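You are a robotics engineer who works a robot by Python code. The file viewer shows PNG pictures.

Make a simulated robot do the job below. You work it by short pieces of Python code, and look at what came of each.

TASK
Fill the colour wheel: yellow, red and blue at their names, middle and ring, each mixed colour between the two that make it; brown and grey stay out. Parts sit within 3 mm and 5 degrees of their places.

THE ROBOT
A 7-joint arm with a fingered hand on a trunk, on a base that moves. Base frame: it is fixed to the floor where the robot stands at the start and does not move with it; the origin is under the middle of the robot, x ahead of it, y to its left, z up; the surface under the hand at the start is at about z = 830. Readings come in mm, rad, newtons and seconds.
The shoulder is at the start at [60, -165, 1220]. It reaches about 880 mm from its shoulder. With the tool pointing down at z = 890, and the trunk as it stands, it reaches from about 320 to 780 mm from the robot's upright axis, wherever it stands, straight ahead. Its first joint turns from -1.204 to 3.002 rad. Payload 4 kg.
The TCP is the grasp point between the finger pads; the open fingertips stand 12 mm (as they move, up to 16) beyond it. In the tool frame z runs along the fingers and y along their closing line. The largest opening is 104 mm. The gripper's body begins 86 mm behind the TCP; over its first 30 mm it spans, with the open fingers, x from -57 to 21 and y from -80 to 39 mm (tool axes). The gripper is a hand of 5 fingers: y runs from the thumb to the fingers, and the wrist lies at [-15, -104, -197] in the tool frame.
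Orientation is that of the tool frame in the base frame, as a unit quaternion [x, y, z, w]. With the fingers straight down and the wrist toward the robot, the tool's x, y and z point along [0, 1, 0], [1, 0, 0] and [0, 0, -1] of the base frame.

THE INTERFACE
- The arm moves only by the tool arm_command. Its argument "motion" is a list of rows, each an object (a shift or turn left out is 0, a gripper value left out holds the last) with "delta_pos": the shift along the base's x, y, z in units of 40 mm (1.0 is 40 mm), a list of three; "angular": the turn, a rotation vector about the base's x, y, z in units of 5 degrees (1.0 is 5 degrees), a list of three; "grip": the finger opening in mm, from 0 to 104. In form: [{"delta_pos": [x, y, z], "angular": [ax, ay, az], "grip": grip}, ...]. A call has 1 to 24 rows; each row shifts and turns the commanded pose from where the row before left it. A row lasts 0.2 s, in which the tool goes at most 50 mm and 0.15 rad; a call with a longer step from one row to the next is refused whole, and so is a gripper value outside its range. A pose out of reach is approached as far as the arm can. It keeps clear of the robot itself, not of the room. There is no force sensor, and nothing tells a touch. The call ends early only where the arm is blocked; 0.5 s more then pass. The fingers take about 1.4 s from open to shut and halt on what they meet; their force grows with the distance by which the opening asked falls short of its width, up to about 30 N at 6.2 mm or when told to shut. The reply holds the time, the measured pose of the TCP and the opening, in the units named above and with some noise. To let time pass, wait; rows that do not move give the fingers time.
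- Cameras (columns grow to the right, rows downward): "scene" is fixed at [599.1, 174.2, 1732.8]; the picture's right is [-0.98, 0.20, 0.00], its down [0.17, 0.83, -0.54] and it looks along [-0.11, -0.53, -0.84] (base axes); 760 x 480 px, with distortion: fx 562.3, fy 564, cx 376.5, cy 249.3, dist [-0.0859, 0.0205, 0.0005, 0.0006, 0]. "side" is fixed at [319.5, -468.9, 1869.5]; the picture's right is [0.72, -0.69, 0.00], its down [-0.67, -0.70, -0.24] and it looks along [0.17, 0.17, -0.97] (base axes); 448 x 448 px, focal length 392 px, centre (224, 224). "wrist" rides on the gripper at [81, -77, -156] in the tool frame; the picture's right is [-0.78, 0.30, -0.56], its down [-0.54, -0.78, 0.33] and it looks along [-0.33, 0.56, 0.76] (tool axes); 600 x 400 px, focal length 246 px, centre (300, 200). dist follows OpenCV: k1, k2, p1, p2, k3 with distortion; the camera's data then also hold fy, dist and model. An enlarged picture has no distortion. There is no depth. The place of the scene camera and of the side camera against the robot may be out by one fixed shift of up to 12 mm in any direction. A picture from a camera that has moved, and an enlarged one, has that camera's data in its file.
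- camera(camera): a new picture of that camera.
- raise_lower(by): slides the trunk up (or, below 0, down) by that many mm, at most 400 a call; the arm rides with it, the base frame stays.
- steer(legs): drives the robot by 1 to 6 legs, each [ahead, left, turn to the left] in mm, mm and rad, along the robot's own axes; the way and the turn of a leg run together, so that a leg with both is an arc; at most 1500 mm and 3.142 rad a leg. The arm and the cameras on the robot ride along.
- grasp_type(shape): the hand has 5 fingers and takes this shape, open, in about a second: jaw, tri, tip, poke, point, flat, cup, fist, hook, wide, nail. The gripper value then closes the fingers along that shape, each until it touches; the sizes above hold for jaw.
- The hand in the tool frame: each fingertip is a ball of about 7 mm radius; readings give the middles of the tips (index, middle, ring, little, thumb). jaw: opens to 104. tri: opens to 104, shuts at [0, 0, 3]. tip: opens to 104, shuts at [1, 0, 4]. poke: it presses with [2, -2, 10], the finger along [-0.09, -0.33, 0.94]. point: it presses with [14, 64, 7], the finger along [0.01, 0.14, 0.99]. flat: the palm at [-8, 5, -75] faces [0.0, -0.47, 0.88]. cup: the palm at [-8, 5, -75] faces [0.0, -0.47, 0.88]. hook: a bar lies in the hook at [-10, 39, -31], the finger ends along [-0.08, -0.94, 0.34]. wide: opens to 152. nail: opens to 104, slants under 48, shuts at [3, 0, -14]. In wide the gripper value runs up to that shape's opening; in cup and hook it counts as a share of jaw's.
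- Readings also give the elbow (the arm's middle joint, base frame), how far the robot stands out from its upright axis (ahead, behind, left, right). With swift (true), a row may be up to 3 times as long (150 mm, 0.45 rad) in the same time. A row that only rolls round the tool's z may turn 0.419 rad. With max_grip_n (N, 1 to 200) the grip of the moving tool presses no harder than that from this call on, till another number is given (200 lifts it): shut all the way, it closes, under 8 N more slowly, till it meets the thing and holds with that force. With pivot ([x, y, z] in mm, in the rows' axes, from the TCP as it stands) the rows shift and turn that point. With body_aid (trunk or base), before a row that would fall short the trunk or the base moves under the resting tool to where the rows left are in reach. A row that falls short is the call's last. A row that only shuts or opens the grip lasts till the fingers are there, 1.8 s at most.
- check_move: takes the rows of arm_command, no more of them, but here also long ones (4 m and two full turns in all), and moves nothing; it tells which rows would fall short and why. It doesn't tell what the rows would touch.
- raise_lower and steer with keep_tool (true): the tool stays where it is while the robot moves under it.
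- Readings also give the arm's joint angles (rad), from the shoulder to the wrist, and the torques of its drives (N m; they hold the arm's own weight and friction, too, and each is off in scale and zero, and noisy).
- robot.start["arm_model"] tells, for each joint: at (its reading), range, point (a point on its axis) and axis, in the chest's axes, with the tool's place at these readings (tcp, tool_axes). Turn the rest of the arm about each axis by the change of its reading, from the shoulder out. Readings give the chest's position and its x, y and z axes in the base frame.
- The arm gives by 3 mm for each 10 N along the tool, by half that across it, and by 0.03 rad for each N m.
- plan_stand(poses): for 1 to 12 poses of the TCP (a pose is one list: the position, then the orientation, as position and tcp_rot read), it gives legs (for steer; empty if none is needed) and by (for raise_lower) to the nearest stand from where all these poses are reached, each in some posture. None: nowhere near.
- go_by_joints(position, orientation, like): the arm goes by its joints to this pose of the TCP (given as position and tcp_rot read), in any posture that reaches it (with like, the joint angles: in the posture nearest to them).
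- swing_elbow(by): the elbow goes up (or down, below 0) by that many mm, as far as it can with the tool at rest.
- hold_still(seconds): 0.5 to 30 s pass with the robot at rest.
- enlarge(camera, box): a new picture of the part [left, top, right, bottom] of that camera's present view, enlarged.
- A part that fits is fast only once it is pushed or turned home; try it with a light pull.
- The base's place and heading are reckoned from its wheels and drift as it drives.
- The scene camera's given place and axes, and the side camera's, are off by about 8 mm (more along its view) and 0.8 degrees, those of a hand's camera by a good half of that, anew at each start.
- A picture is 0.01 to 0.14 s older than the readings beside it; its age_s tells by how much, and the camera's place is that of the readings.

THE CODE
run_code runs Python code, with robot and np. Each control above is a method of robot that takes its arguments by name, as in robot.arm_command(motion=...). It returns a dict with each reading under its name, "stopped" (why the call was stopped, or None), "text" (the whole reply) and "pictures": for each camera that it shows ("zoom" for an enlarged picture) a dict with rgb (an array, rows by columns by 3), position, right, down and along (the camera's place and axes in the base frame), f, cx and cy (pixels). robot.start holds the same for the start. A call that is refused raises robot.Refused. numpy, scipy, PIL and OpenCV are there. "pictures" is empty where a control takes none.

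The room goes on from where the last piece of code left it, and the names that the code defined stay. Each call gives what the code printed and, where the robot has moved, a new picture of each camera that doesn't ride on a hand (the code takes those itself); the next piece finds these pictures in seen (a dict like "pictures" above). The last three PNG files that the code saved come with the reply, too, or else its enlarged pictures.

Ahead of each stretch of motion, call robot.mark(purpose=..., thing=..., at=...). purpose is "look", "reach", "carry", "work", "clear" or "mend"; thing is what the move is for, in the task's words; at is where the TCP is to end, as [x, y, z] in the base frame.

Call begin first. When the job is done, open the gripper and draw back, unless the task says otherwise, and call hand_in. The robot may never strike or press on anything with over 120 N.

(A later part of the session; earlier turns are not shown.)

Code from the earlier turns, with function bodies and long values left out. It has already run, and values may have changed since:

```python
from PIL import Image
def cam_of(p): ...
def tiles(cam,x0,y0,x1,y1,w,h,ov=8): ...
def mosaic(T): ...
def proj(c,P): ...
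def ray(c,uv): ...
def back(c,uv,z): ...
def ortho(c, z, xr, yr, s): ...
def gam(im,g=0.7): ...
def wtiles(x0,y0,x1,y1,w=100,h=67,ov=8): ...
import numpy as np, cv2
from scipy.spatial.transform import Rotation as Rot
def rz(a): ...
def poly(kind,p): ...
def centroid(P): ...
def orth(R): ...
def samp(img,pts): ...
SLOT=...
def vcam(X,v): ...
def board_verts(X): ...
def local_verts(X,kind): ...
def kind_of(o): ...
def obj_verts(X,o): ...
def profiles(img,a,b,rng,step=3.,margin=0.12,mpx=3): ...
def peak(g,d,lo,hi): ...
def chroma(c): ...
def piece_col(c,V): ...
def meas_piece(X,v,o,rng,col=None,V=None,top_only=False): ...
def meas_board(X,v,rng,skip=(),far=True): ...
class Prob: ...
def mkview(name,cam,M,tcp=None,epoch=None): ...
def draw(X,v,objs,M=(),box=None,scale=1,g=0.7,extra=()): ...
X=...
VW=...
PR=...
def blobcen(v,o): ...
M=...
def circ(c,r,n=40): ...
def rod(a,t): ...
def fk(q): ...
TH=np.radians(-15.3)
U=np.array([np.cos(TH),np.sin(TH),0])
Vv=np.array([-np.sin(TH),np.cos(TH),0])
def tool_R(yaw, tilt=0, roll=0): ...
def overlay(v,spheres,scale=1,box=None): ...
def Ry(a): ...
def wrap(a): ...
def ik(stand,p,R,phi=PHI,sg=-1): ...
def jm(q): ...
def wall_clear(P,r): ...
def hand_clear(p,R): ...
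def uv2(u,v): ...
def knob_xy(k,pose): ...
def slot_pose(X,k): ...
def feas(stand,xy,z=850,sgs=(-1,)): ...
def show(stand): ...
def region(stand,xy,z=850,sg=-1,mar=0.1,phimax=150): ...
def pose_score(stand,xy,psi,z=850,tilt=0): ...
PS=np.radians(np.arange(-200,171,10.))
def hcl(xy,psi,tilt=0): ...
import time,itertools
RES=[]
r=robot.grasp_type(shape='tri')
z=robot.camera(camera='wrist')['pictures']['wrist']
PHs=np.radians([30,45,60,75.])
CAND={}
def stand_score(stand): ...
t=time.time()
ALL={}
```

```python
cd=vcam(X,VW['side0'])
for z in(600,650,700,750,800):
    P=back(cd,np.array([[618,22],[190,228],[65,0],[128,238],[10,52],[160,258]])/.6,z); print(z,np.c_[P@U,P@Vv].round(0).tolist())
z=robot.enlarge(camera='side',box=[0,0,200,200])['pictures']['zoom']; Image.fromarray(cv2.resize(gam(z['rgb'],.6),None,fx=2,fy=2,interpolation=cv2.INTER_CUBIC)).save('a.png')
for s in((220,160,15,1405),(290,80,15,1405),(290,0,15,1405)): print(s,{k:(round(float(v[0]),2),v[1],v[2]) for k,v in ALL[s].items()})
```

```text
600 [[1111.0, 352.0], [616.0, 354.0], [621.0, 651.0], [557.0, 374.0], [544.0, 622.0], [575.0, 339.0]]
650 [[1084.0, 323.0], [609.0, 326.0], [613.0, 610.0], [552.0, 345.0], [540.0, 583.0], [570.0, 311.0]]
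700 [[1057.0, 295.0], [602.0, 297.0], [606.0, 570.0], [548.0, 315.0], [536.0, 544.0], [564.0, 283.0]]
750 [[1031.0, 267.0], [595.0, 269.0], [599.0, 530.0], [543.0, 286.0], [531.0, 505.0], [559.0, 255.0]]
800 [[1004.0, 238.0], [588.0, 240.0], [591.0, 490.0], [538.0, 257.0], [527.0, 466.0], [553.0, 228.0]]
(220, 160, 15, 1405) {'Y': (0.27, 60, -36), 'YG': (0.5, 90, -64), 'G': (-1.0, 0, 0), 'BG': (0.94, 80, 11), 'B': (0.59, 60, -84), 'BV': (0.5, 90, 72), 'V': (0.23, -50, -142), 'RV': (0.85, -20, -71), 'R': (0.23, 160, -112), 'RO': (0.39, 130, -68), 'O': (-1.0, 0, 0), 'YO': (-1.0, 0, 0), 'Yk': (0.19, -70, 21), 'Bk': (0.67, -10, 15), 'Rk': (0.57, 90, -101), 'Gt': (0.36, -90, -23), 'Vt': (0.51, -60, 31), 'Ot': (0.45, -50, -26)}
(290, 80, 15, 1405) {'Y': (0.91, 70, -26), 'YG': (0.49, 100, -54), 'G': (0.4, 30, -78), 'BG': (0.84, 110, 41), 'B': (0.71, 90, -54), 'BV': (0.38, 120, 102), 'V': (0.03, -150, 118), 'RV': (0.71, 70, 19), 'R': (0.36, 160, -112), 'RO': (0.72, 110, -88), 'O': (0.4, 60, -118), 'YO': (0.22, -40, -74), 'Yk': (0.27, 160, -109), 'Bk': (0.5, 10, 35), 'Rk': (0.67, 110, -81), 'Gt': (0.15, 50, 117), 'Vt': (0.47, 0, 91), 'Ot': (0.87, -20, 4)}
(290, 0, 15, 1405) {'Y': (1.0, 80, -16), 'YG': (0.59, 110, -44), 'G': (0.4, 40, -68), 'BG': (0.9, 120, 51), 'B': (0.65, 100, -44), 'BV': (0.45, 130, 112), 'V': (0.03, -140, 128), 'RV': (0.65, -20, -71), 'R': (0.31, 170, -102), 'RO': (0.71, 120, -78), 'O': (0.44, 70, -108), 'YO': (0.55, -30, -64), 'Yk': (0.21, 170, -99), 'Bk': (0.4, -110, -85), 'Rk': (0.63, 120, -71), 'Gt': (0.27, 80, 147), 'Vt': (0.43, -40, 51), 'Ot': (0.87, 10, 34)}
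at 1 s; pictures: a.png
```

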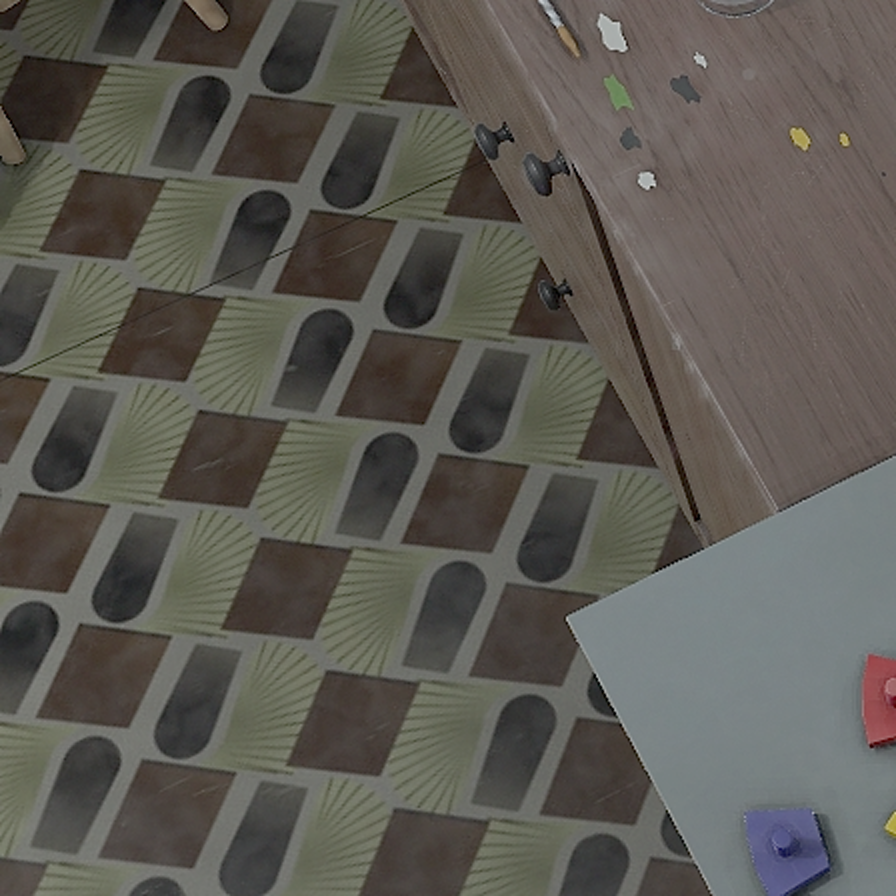

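```python
robot.mark(purpose='reach',thing='colour pieces',at=[560,-340,1147])
r=robot.steer(legs=[[257,87,0]]); print(r['text'])
if not r['stopped']:
    r=robot.raise_lower(by=175,keep_tool=True); print(r['text'])
last=r
```

```text
time: 3.4
position: [560.4, -337.3, 1147.4]
tcp_rot: [0.707, 0.707, 0.0, -0.001]
gripper_width: 101.9
shape: tri
fingertips: [[9.4, 58.5, 3.1], [-8.9, 58.2, 4.3], [-25.0, -7.0, -54.0], [-36.7, -8.3, -61.3], [-0.1, -60.6, 1.8]]
joint angles: [-0.302, 1.079, 1.232, 2.225, 1.477, -1.918, 0.194]
joint torques: [2.5, 19.17, 3.83, -0.05, -0.21, 0.59, 0.01]
elbow: [279.8, -386.9, 1078.1]
trunk travel left (down, up): [-715.0, 195.0]
robot x, y, heading: [253.4, 86.5, 0.001]
stands out: [380.0, 240.0, 240.0, 543.0]
chest position: [257.6, 82.0, 1220.0]
chest axes: [[1.0, -0.0016, -0.0007], [0.0016, 1.0, 0.0039], [0.0007, -0.0039, 1.0]]
time: 6.5
position: [559.4, -338.2, 1146.3]
tcp_rot: [0.707, 0.707, 0.0, -0.001]
gripper_width: 101.9
shape: tri
fingertips: [[9.4, 58.5, 3.1], [-8.9, 58.2, 4.3], [-25.0, -7.0, -54.0], [-36.7, -8.3, -61.3], [-0.1, -60.6, 1.8]]
joint angles: [-0.473, 0.625, 1.005, 2.297, 1.112, -1.607, -0.126]
joint torques: [0.49, 14.54, 4.13, 2.6, 0.16, 0.58, 0.12]
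elbow: [203.3, -289.0, 1151.5]
trunk travel left (down, up): [-890.0, 20.0]
robot x, y, heading: [253.7, 86.6, 0.001]
stands out: [379.0, 240.0, 240.0, 487.0]
chest position: [256.2, 82.6, 1394.9]
chest axes: [[1.0, -0.0016, -0.0001], [0.0016, 1.0, 0.0035], [0.0001, -0.0035, 1.0]]
at 7 s; pictures: scene, side
```

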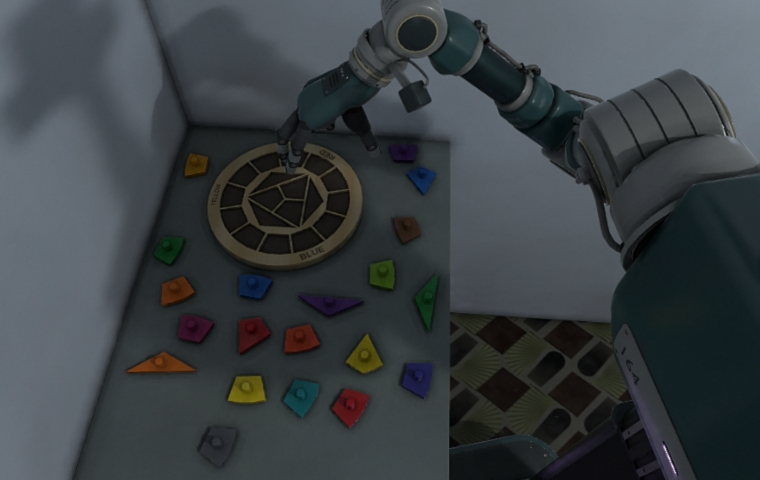

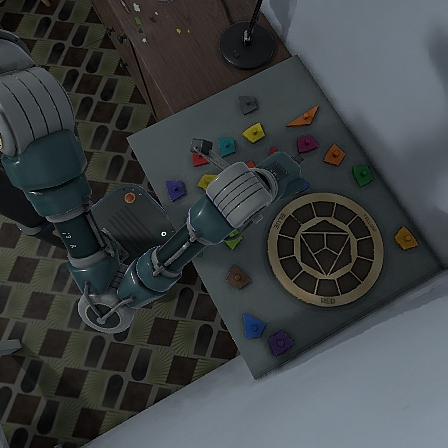

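```python
src=r'''
MM={}      # view name -> measurements
ONTABLE=[k for k in SLOT]; PLACED=[]
COL={}
def pose_of(r): return np.array(r['position'],float),Rot.from_quat(r['tcp_rot']).as_matrix()
def wshot(name,box=(0,0,600,400),w=150):
    T,r=wtiles(*box,w=w,h=int(round(w*2/3)),ov=6); Mw=mosaic(T)
    v=mkview(name,'wrist',Mw,last['position'],EPOCH); v['read']={k:last[k] for k in('position','tcp_rot','fingertips','gripper_width','joint angles')}
    VW[name]=v; X['v_'+name]=np.zeros(6); PR['v_'+name]=(np.zeros(6),[.3,.3,.3,.0012,.0012,.0012]); return v
def static_objs(): return ['p_'+k for k in ONTABLE]+['s_'+k for k in PLACED if 's_'+k in X]
def meas_static(v,rng,skip=()):
    M=meas_board(X,v,min(rng,8),skip=list(PLACED)+list(skip))
    for o in static_objs(): M+=meas_piece(X,v,o,rng,col=COL.get((v['cam'],o[2:])))
    return M
def register(v,rngs=((16,6),(8,3),(4,1.5),(2.5,.8)),skip=(),verbose=True):
    key='v_'+v['name']
    for rng,k in rngs:
        M=meas_static(v,rng,skip)
        P=Prob(X,{v['name']:v},M,[key],{key:(np.zeros(6),[5,5,5,.02,.02,.02])}).solve(3,k)
    MM[v['name']]=M
    if verbose: print('reg',P.stats(),X[key][:3].round(2),np.degrees(X[key][3:]).round(2),'sd',P.sd[key][:3].round(2))
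    return P
def ba(vnames=None,it=3,shape=True,extra=()):
    vn=[n for n in (vnames or MM)]
    M=[m for n in vn for m in MM[n]]
    ob=sorted(set(m[1] for m in M))
    free=['cam_scene','cam_side','cam_wrist','z']+(['pkR','pkK','pkT','shR','shK','shT'] if shape else [])+ob+['v_'+n for n in vn if 'v_'+n in X]+sorted(set(VW[n]['epoch'] for n in vn if VW[n]['epoch'] in X))
    P=Prob(X,VW,M,free,PR).solve(it,.8); return P
'''
open('lib5.py','w').write(src); exec(src)
for vn in('scene0','side0','w0'):
    MM[vn]=[m for m in M if m[0]==vn]
    for k in SLOT: COL[(VW[vn]['cam'],k)]=piece_col(vcam(X,VW[vn]),obj_verts(X,'p_'+k))
VW['w0']['epoch']='e0'; X['e0']=np.zeros(3); PR['e0']=(np.zeros(3),[6,6,.01]); X['v_w0']=np.zeros(6); PR['v_w0']=(np.zeros(6),[.3,.3,.3,.0012,.0012,.0012])
EPOCH='e1'
t=time.time(); v=wshot('w1'); print(time.time()-t)
register(v); print(time.time()-t)
P=ba(); print(P.stats(),time.time()-t)
for f in('cam_wrist','z','board','e0','v_w1'): print(f,X[f],P.sd[f])
Image.fromarray(draw(X,v,static_objs()+['board'],scale=.6)).save('a.png')
```

```text
25.57942223548889
reg {'w1': (1430, 0.25)} [ 1.61 -0.2   1.34] [-0.06  0.02  0.03] sd [0.1  0.12 0.06]
26.893847227096558
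{'scene0': (3525, 0.16), 'side0': (2069, 0.14), 'w0': (2541, 0.17), 'w1': (1430, 0.23)} 28.1392560005188
cam_wrist [ 1.1    0.767 -2.73  -0.002  0.003 -0.004 -0.   ] [2.58  2.567 3.25  0.002 0.002 0.003 0.   ]
z [825.552   7.683  18.233   4.746] [5.496 0.089 0.177 0.053]
board [ 643.321 -515.722   -0.262] [3.216 3.621 0.004]
e0 [-2.384  0.105 -0.001] [2.505 1.506 0.002]
v_w1 [-0.004 -0.008  0.644 -0.     0.    -0.   ] [0.299 0.299 0.217 0.001 0.001 0.001]
at 7 s; pictures: a.png
```

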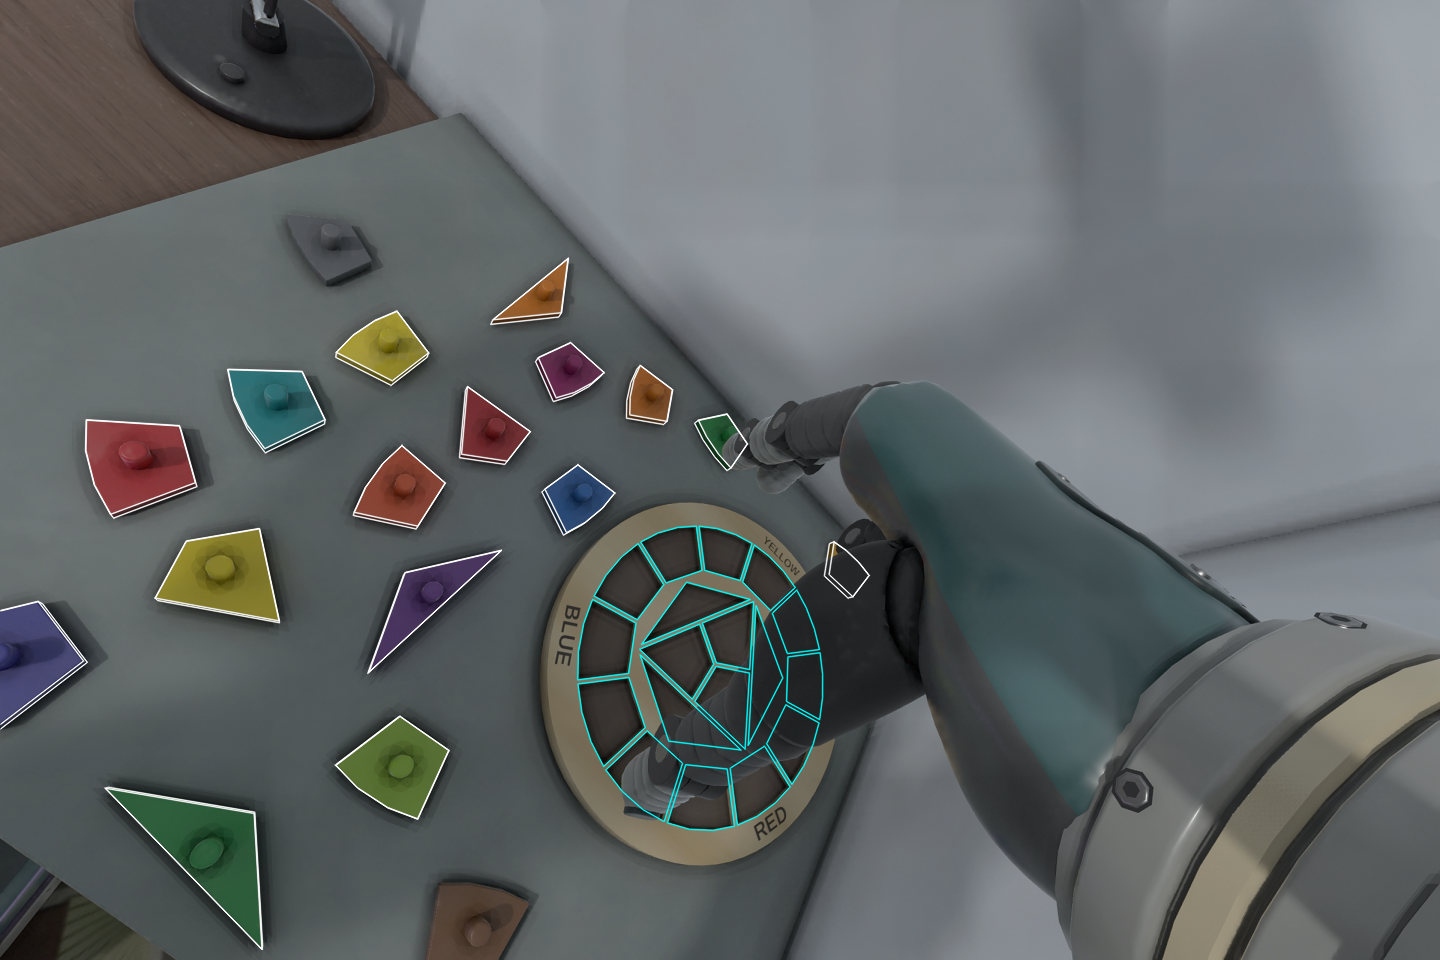

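```python
src=r'''
def smooth(s): return s*s*(3-2*s)
def trap(n,ramp=0.25):
    # eased progress 0..1 over n rows
    t=(np.arange(n)+.5)/n; w=np.minimum(1,np.minimum(t,1-t)/ramp+.15); return np.cumsum(w)/w.sum()
def rows_from(poses,grips=None):
    p,R=CMD['p'],CMD['R']; rows=[]
    for i,(p1,R1) in enumerate(poses):
        row={'delta_pos':[float(a) for a in (p1-p)/40],'angular':[float(a) for a in np.degrees(Rot.from_matrix(R1@R.T).as_rotvec())/5]}
        if grips is not None and grips[i] is not None: row['grip']=float(grips[i])
        rows.append(row); p,R=p1,R1
    return rows
def arc(p1,psi1,tilt1=0,ztop=None,up=0,down=0,vmax=42,wmax=0.145,via=None,nmax=24):
    """flowing path: rises by `up`, travels, sinks by `down`; yaw is unwrapped"""
    p0=CMD['p'];psi0=CMD['psi'];t0=CMD['tilt']; p1=np.array(p1,float)
    a=p0+[0,0,up]; b=p1+[0,0,down]; s=np.linspace(0,1,400)
    dxy=np.linalg.norm((p1-p0)[:2]); Lm=max(np.linalg.norm(b-a)/vmax,abs(psi1-psi0)/wmax,abs(tilt1-t0)/wmax,1e-6)
    Lu=up/22.;Ld=down/20.; ovl=0.25
    T=Lm+(Lu+Ld)*(1-ovl); t=s*T
    fu=np.clip(t/max(Lu,1e-9),0,1); fm=np.clip((t-Lu*(1-ovl))/Lm,0,1); fd=np.clip((t-(T-Ld))/max(Ld,1e-9),0,1)
    P=p0+np.outer(fu,[0,0,up])+np.outer(fm,b-a)-np.outer(fd,[0,0,down])
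    if via is not None: P=P+np.outer(np.sin(np.pi*fm),via)
    ps=psi0+fm*(psi1-psi0); tl=t0+fm*(tilt1-t0)
    for n in range(max(2,int(T)),80):
        e=trap(n,min(.3,2./n)); Q=np.stack([np.interp(e,s,P[:,i]) for i in range(3)],1); A=np.interp(e,s,ps); B=np.interp(e,s,tl)
        if np.linalg.norm(np.diff(np.vstack([p0,Q]),axis=0),axis=1).max()<=vmax+6 and np.hypot(np.diff(np.r_[psi0,A]),np.diff(np.r_[t0,B])).max()<=wmax+.003: break
    return [(Q[i],A[i],B[i]) for i in range(n)]
def RR(psi,tilt): return tool_R(psi+TH,tilt)
def path_clear(path): return min(hand_clear(p,RR(a,b)) for p,a,b in path)
def check(path):
    poses=[(p,RR(a,b)) for p,a,b in path]
    if len(poses)>24: poses=[poses[int(i)] for i in np.round(np.linspace(0,len(poses)-1,24))]
    return robot.check_move(motion=rows_from(poses))['text'].split('\nfingertips')[0]
def run(path,grips=None,**kw):
    global last
    for i in range(0,len(path),24):
        seg=path[i:i+24]; poses=[(p,RR(a,b)) for p,a,b in seg]
        last=robot.arm_command(motion=rows_from(poses,None if grips is None else grips[i:i+24]),**kw)
        CMD.update(p=seg[-1][0].copy(),R=poses[-1][1],psi=seg[-1][1],tilt=seg[-1][2]); LOG.append((dict(CMD),{k:v for k,v in last.items() if k!='pictures'}))
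        if last['stopped'] or 'short' in last['text']: print('!!!',last['text']); return False
    return True
def status():
    p,R=pose_of(last)
    print('t',last['time'],'pos',p,'err',(p-CMD['p']).round(2),'rot err deg',np.degrees(Rot.from_matrix(R@CMD['R'].T).as_rotvec()).round(2),'w',last['gripper_width'],'tips',[last['fingertips'][i] for i in(0,1,4)])
    print('   q',last['joint angles'],'elbow',last['elbow'],'elbow wall',round(wall_clear(np.array(last['elbow']),75)),'chest z',last['chest position'][2])
'''
open('lib6.py','w').write(src); exec(src)
LOG=[]
p,R=pose_of(last); CMD=dict(p=p,R=R,psi=-TH,tilt=0.)
k='BG'; a=knob_xy(k,X['p_'+k])
path=arc([a[0],a[1],885],np.radians(55),down=40)
print(len(path),check(path),path_clear(path))
robot.mark(purpose='reach',thing='blue-green ring piece',at=[float(a[0]),float(a[1]),848])
g=list(np.linspace(104,32,len(path)-2))+[32,32]
run(path,g); status(); print(last['text'])
v=wshot('w2',(0,0,400,400),200); register(v)
P=ba(); print(P.stats())
for f in('cam_wrist','z','board','e0','v_w1','v_w2'): print(f,X[f],P.sd[f])
Image.fromarray(draw(X,v,static_objs()+['board'],scale=1)).save('a.png')
```

```text
11 every row is in reach 252.78586478355658
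t 9.8 pos [ 659.9 -120.4  885.1] err [-0.77  1.3   0.1 ] rot err deg [-0.16  0.2  -0.01] w 31.0 tips [[9.1, 22.9, 3.9], [-8.2, 23.6, 4.1], [0.5, -23.3, 3.3]]
   q [-0.216, 0.443, 0.003, 1.848, 0.812, -1.082, -0.668] elbow [268.6, -225.4, 1089.7] elbow wall 305 chest z 1393.3
time: 9.8
position: [659.9, -120.4, 885.1]
tcp_rot: [0.425, 0.905, -0.002, -0.001]
gripper_width: 31.0
shape: tri
fingertips: [[9.1, 22.9, 3.9], [-8.2, 23.6, 4.1], [-25.0, -7.0, -54.0], [-37.3, -8.2, -62.0], [0.5, -23.3, 3.3]]
joint angles: [-0.216, 0.443, 0.003, 1.848, 0.812, -1.082, -0.668]
joint torques: [5.07, 8.78, 2.96, 5.21, 0.43, 0.45, 0.09]
elbow: [268.6, -225.4, 1089.7]
joints allow a turn about the tool's z of: [1.047, -3.142]
trunk travel left (down, up): [-890.0, 20.0]
robot x, y, heading: [253.7, 86.6, 0.001]
stands out: [462.0, 240.0, 240.0, 380.0]
chest position: [257.5, 84.2, 1393.3]
chest axes: [[1.0, -0.0016, -0.0009], [0.0016, 1.0, 0.0027], [0.0009, -0.0027, 1.0]]
reg {'w2': (384, 0.31)} [-1.3  -1.41  0.3 ] [ 0.08 -0.03  0.  ] sd [0.08 0.07 0.08]
{'scene0': (3525, 0.16), 'side0': (2069, 0.15), 'w0': (2541, 0.17), 'w1': (1430, 0.22), 'w2': (384, 0.26)}
cam_wrist [-0.577  0.428 -4.391 -0.002  0.002 -0.004 -0.   ] [1.78  1.409 2.413 0.002 0.001 0.003 0.   ]
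z [825.531   7.681  18.246   4.751] [3.121 0.051 0.056 0.03 ]
board [ 642.316 -513.97    -0.262] [1.801 1.494 0.004]
e0 [-2.638  0.164 -0.001] [0.889 1.201 0.001]
v_w1 [ 0.025  0.012  0.651 -0.     0.    -0.   ] [0.296 0.296 0.216 0.001 0.001 0.001]
v_w2 [-0.026 -0.025 -0.016  0.001 -0.    -0.   ] [0.296 0.296 0.296 0.001 0.001 0.001]
at 10 s; pictures: scene, side, a.png
```

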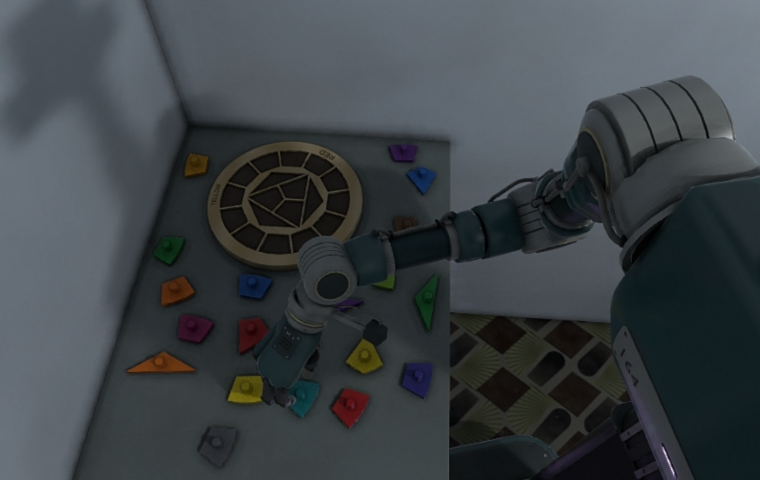

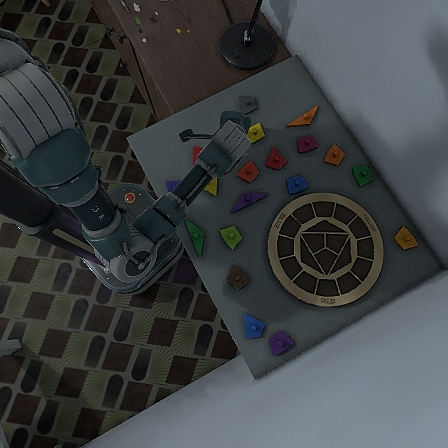

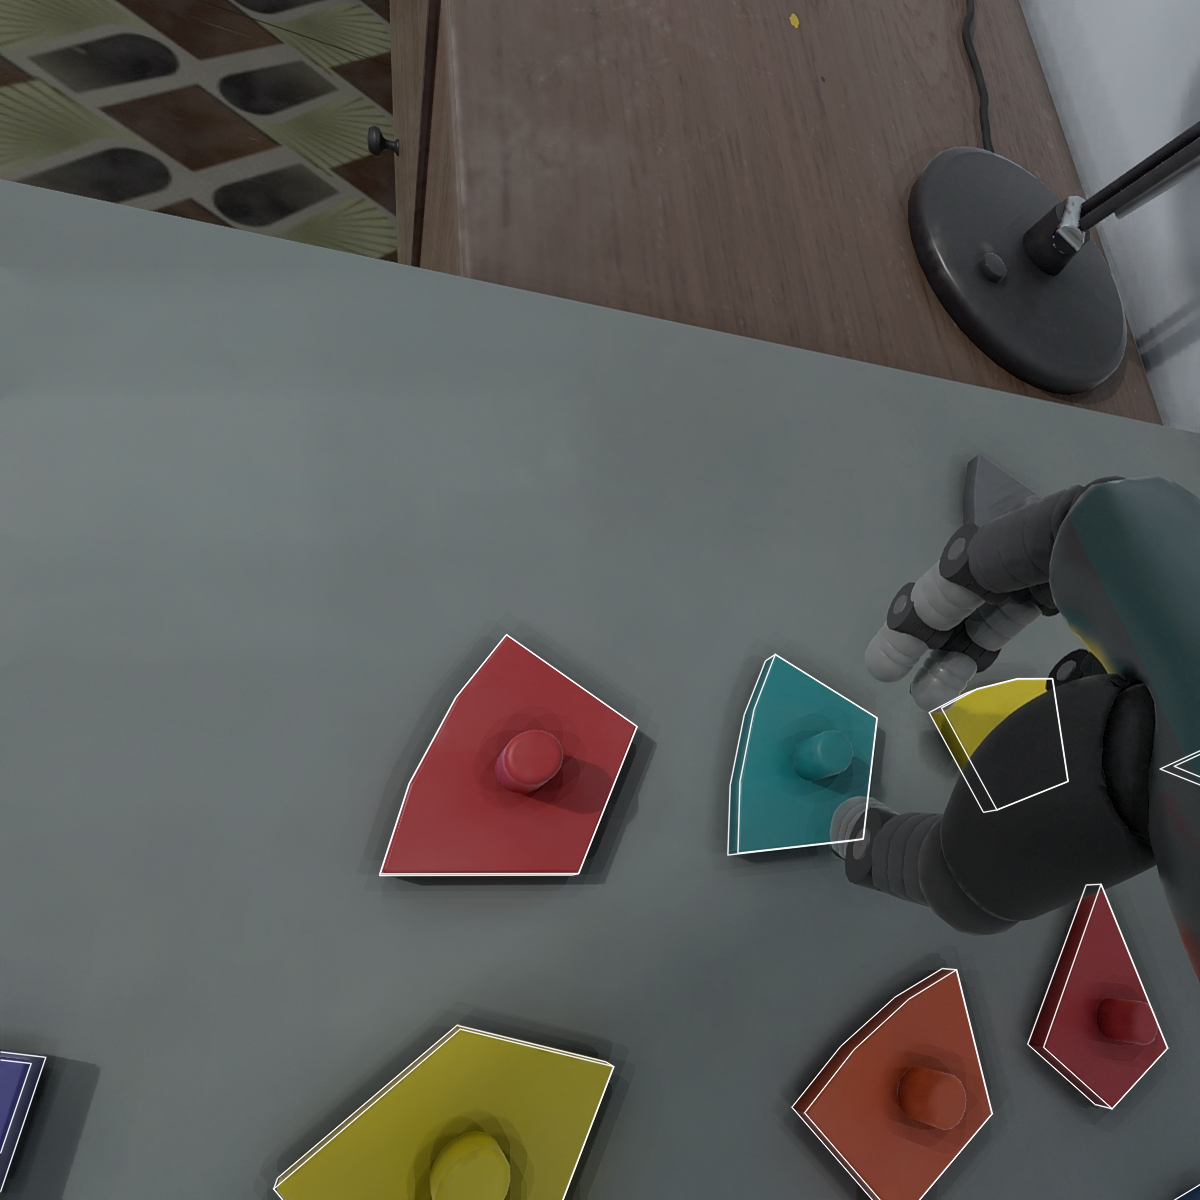

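```python
def zoomview(cam,box,name='tmp'):
    z=robot.enlarge(camera=cam,box=[int(b) for b in box])['pictures']['zoom']; c=cam_of(z); return mkview(name,cam,c,last['position'] if cam=='wrist' else None)
def tips_world(r=None):
    r=r or last; p,R=pose_of(r); return np.array(r['fingertips'])[[0,1,4]]@R.T+p
def sphere_outline(c,p,r):
    d=p-c['pos']; L=np.linalg.norm(d); d/=L; a=np.cross(d,[0,0,1.]); a/=np.linalg.norm(a); b=np.cross(d,a); t=np.linspace(0,2*np.pi,48,endpoint=False)
    return p-d*r*r/L+r*np.sqrt(1-r*r/L/L)*(np.outer(np.cos(t),a)+np.outer(np.sin(t),b))
tw=tips_world()
vw=zoomview('wrist',[250,190,390,300],'w2'); vs=zoomview('scene',[215,350,342,430]); vd=zoomview('side',[195,95,270,170])
for v_,fn,sc in((vw,'a.png',2),(vs,'b.png',1.8),(vd,'c.png',2)):
    c=vcam(X,v_); Image.fromarray(draw(X,v_,[],scale=sc,g=.6,extra=[sphere_outline(c,p,7) for p in tw])).save(fn)
```

```text
at 10 s; pictures: a.png, b.png, c.png
```

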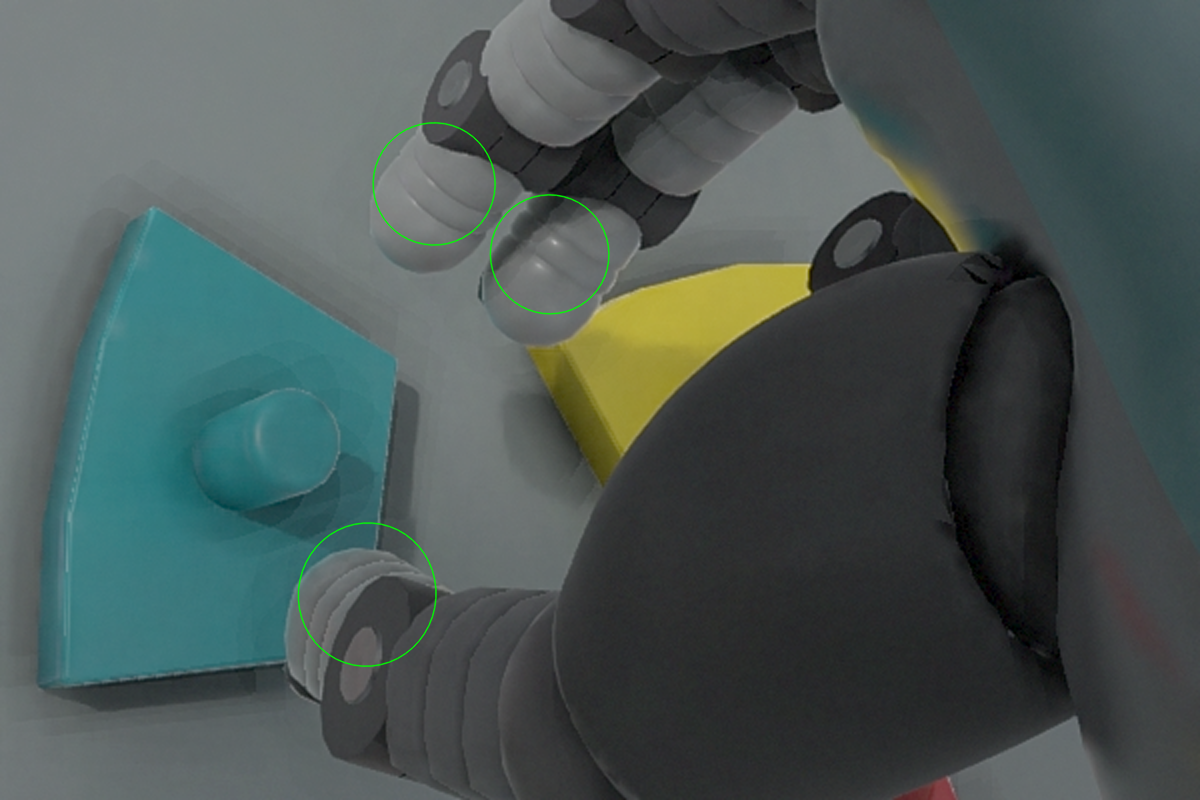

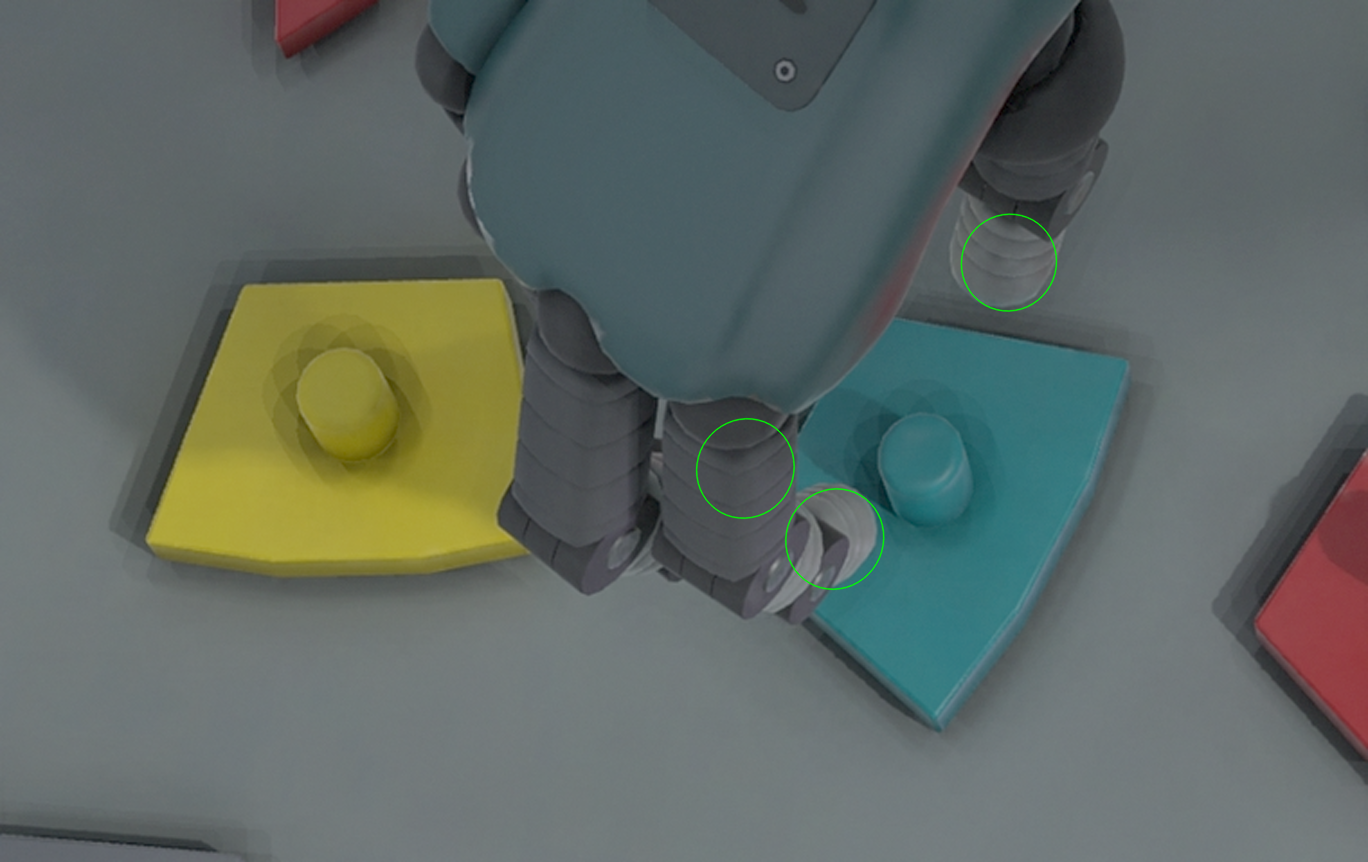

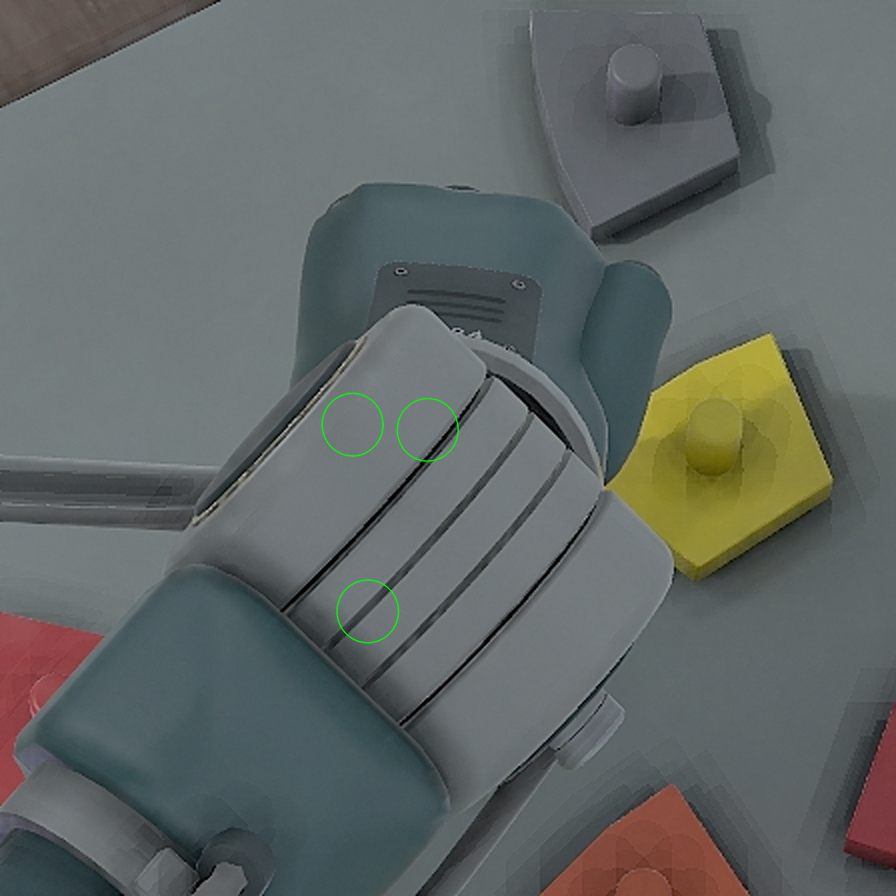

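```python
TIPOBS=[(vw,tw[0],np.array([430,212])/2),(vw,tw[1],np.array([541,287])/2),(vw,tw[2],np.array([356,618])/2),(vs,tw[2],np.array([1001,258])/1.8),(vs,tw[0],np.array([828,533])/1.8)]
TIPV={'wrist':'w2','scene':'w2'}
class Prob2(Prob):
    def __init__(s,*a,**k):
        super().__init__(*a,**k); s.G[('tips','tips')]=[None,None,None,np.full(2*len(TIPOBS),1/.5)]
    def deps(s,vn,o): return {'cam_wrist','cam_scene','cam_side','v_w2','e1'} if vn=='tips' else super().deps(vn,o)
    def res(s,keys):
        out=super().res([k for k in keys if k[0]!='tips'])
        if ('tips','tips') in keys:
            r=[]
            for v,p,uv in TIPOBS:
                e=s.X['v_w2']; p=p+e[:3]
                if 'e1' in s.X: e=s.X['e1']; p=rz(e[2])@p+np.array([e[0],e[1],0])
                c=vcam(s.X,v); r.append((proj(c,p)-uv)*((p-c['pos'])@c['R'][2])/c['f'])
            out[('tips','tips')]=np.concatenate(r)
        return out
vw['epoch']='e1'
def ba(vnames=None,it=3,shape=True):
    vn=[n for n in (vnames or MM)]
    M=[m for n in vn for m in MM[n]]
    ob=sorted(set(m[1] for m in M))
    free=['cam_scene','cam_side','cam_wrist','z']+(['pkR','pkK','pkT','shR','shK','shT'] if shape else [])+ob+['v_'+n for n in vn if 'v_'+n in X]+sorted(set(VW[n]['epoch'] for n in vn if VW[n]['epoch'] in X))
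    return Prob2(X,VW,M,free,PR).solve(it,.8)
P=ba(it=8); print(P.stats(),P.r[('tips','tips')])
for f in('cam_wrist','cam_scene','z','board','e0','v_w1','v_w2','p_BG'): print(f,X[f],P.sd[f])
for v_,fn,sc in((vw,'a.png',1.5),(vs,'b.png',1.2)):
    c=vcam(X,v_); Image.fromarray(draw(X,v_,[],scale=sc,g=.6,extra=[sphere_outline(c,p,7) for p in tw])).save(fn)
```

```text
{'scene0': (3525, 0.16), 'side0': (2069, 0.15), 'w0': (2541, 0.17), 'w1': (1430, 0.22), 'w2': (384, 0.27), 'tips': (10, 0.22)} [-0.208  0.085  0.079 -0.625  0.375 -0.025  0.561  0.057  0.241 -0.07 ]
cam_wrist [ 0.499 -2.483 -8.04  -0.005  0.004  0.    -0.   ] [0.303 0.371 0.65  0.001 0.001 0.002 0.   ]
cam_scene [-1.764  9.475 -1.053  0.002 -0.002  0.017  0.   ] [0.807 0.426 1.013 0.    0.001 0.001 0.   ]
z [830.361   7.672  18.228   4.744] [0.789 0.051 0.054 0.029]
board [ 643.988 -510.921   -0.256] [0.641 0.554 0.002]
e0 [-2.043 -1.462 -0.001] [0.857 0.829 0.001]
v_w1 [-0.148 -0.116  0.55  -0.001  0.     0.   ] [0.283 0.265 0.206 0.001 0.001 0.001]
v_w2 [ 0.145  0.105  0.18   0.    -0.     0.   ] [0.283 0.266 0.269 0.001 0.001 0.001]
p_BG [ 659.14  -116.879    2.517] [0.423 0.384 0.002]
at 10 s; pictures: a.png, b.png
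```

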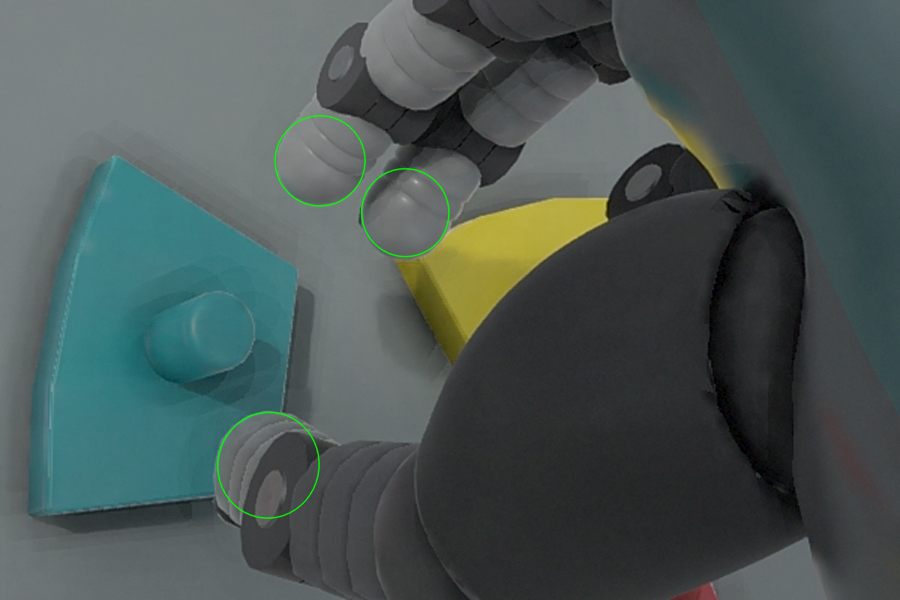

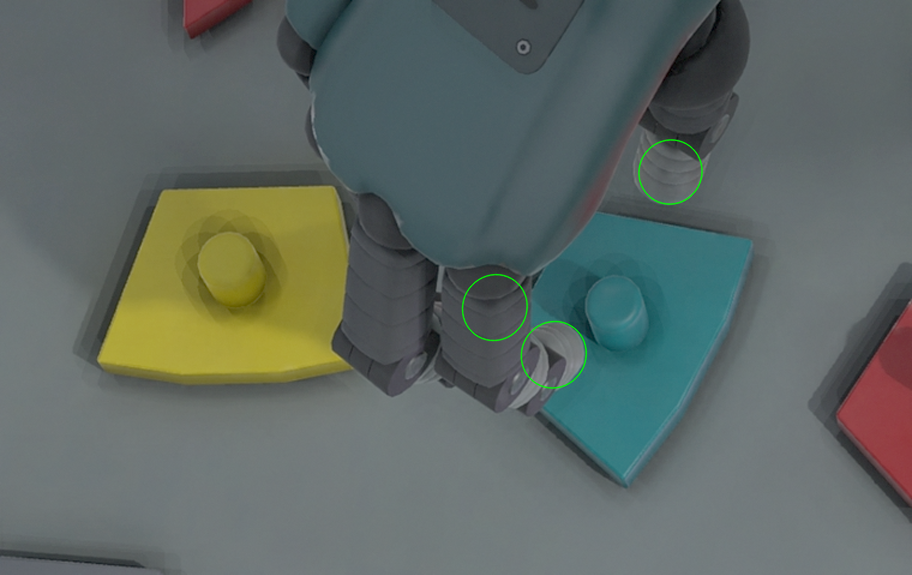

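```python
src=r'''
def true_pose(v):
    p,R=pose_of(v['read']); e=X['v_'+v['name']]; p=p+e[:3]; R=Rot.from_rotvec(e[3:]).as_matrix()@R
    if v['epoch'] in X: e=X[v['epoch']]; p=rz(e[2])@p+np.array([e[0],e[1],0]); R=rz(e[2])@R
    return p,R
GRIP_PT=np.array([0.3,1.8,3.8])   # knob's axis at the height of the fingertips, tool frame
def grasp_tcp(k,psi,tilt=0,h=9.5):
    a=knob_xy(k,X['p_'+k]); return np.array([a[0],a[1],X['z'][0]+X['z'][1]+h])-RR(psi,tilt)@GRIP_PT
def fine(dp,dw,fr_xy,fr_z,grips=None,extra=(),**kw):
    """relative move: dp (mm), dw (rotvec) spread over the rows by the given cumulative shares"""
    global last
    rows=[];a0=b0=0
    for i,(a,b) in enumerate(zip(fr_xy,fr_z)):
        row={'delta_pos':[float(dp[0]*(a-a0)/40),float(dp[1]*(a-a0)/40),float(dp[2]*(b-b0)/40)],'angular':[float(x) for x in np.degrees(np.array(dw)*(a-a0))/5]}
        if grips is not None and grips[i] is not None: row['grip']=float(grips[i])
        rows.append(row);a0,b0=a,b
    last=robot.arm_command(motion=rows+list(extra),**kw)
    CMD['p']=CMD['p']+dp; CMD['R']=Rot.from_rotvec(dw).as_matrix()@CMD['R']; CMD['psi']+=dw[2]
    LOG.append((dict(CMD),{k:v for k,v in last.items() if k!='pictures'}))
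    if last['stopped'] or 'short' in last['text']: print('!!!',last['text'])
def fit_held(v,o,init,rngs=((14,5),(7,2.5),(3.5,1),(2.5,.8)),sd=(5,5,.1,3,.06,.06),verbose=True):
    X[o]=np.array(init,float); pr={o:(X[o].copy(),list(sd))}
    col=piece_col(vcam(X,v),obj_verts(X,o))
    for rng,k in rngs:
        M=meas_piece(X,v,o,rng,col=col); P=Prob(X,{v['name']:v},M,[o],pr).solve(4,k)
    if verbose: print('held',P.stats(),[(int(m[2]),int(m[3]),len(m[4])) for m in M],'sd',P.sd[o][[0,1,3]].round(2),np.degrees(P.sd[o][[2,4,5]]).round(2))
    return M,P
def held_T(o):
    p=X[o]; return np.array([p[0],p[1],p[3]]),Rot.from_rotvec([p[4],p[5],0]).as_matrix()@rz(p[2])
def T_to_par(t,R):
    n=R[:,2]; ax=np.cross([0,0,1.],n); s=np.linalg.norm(ax); w=ax/s*np.arcsin(s) if s>1e-9 else ax
    R2=Rot.from_rotvec(-w).as_matrix()@R; return np.array([t[0],t[1],np.arctan2(R2[1,0],R2[0,0]),t[2],w[0],w[1]])
'''
open('lib7.py','w').write(src); exec(src)
v=VW['w2']; p,R=true_pose(v); tg=grasp_tcp('BG',CMD['psi']); dp=tg-p; dw=Rot.from_matrix(RR(CMD['psi'],0)@R.T).as_rotvec(); print(dp,np.degrees(dw))
fine(dp,dw,[.6,1,1,1],[.3,.65,.9,1],extra=[{},{'grip':0}],max_grip_n=10); status(); print(tg)
v=wshot('w3',(100,130,400,400),150)
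ONTABLE.remove('BG'); register(v)
q=X['p_BG']; Mh_,P=fit_held(v,'h_BG',[q[0],q[1],q[2],X['z'][0],0,0]); print(X['h_BG'][[0,1,3]]-[q[0],q[1],X['z'][0]],np.degrees(X['h_BG'][[2,4,5]]-[q[2],0,0]))
c=vcam(X,v); Image.fromarray(draw(X,v,static_objs()+['h_BG'],Mh_,scale=1,extra=[sphere_outline(c,p,7) for p in tips_world()])).save('a.png')
```

```text
[ -2.098   2.035 -33.947] [ 0.131 -0.187  0.007]
t 12.5 pos [ 659.8 -118.   851.2] err [1.23 1.66 0.15] rot err deg [ 0.13 -0.06 -0.02] w 3.5 tips [[9.6, 8.8, 3.6], [-9.0, 9.2, 5.7], [0.2, -10.9, 2.9]]
   q [-0.22, 0.407, -0.01, 1.752, 0.822, -0.998, -0.752] elbow [267.3, -211.4, 1084.8] elbow wall 319 chest z 1394.5
[ 657.947 -118.26   851.333]
reg {'w3': (235, 0.3)} [-0.5  -0.29  0.33] [ 0.04  0.17 -0.11] sd [0.05 0.04 0.13]
held {'w3': (87, 0.13)} [(1, 0, 8), (0, 5, 4), (11, 10, 7), (10, 9, 24), (9, 8, 24), (8, 7, 20)] sd [0.16 0.05 0.25] [0.65 1.05 0.76]
[ 0.206 -0.41  -1.801] [ 0.14   0.236 -0.301]
at 12 s; pictures: scene, side, a.png
```

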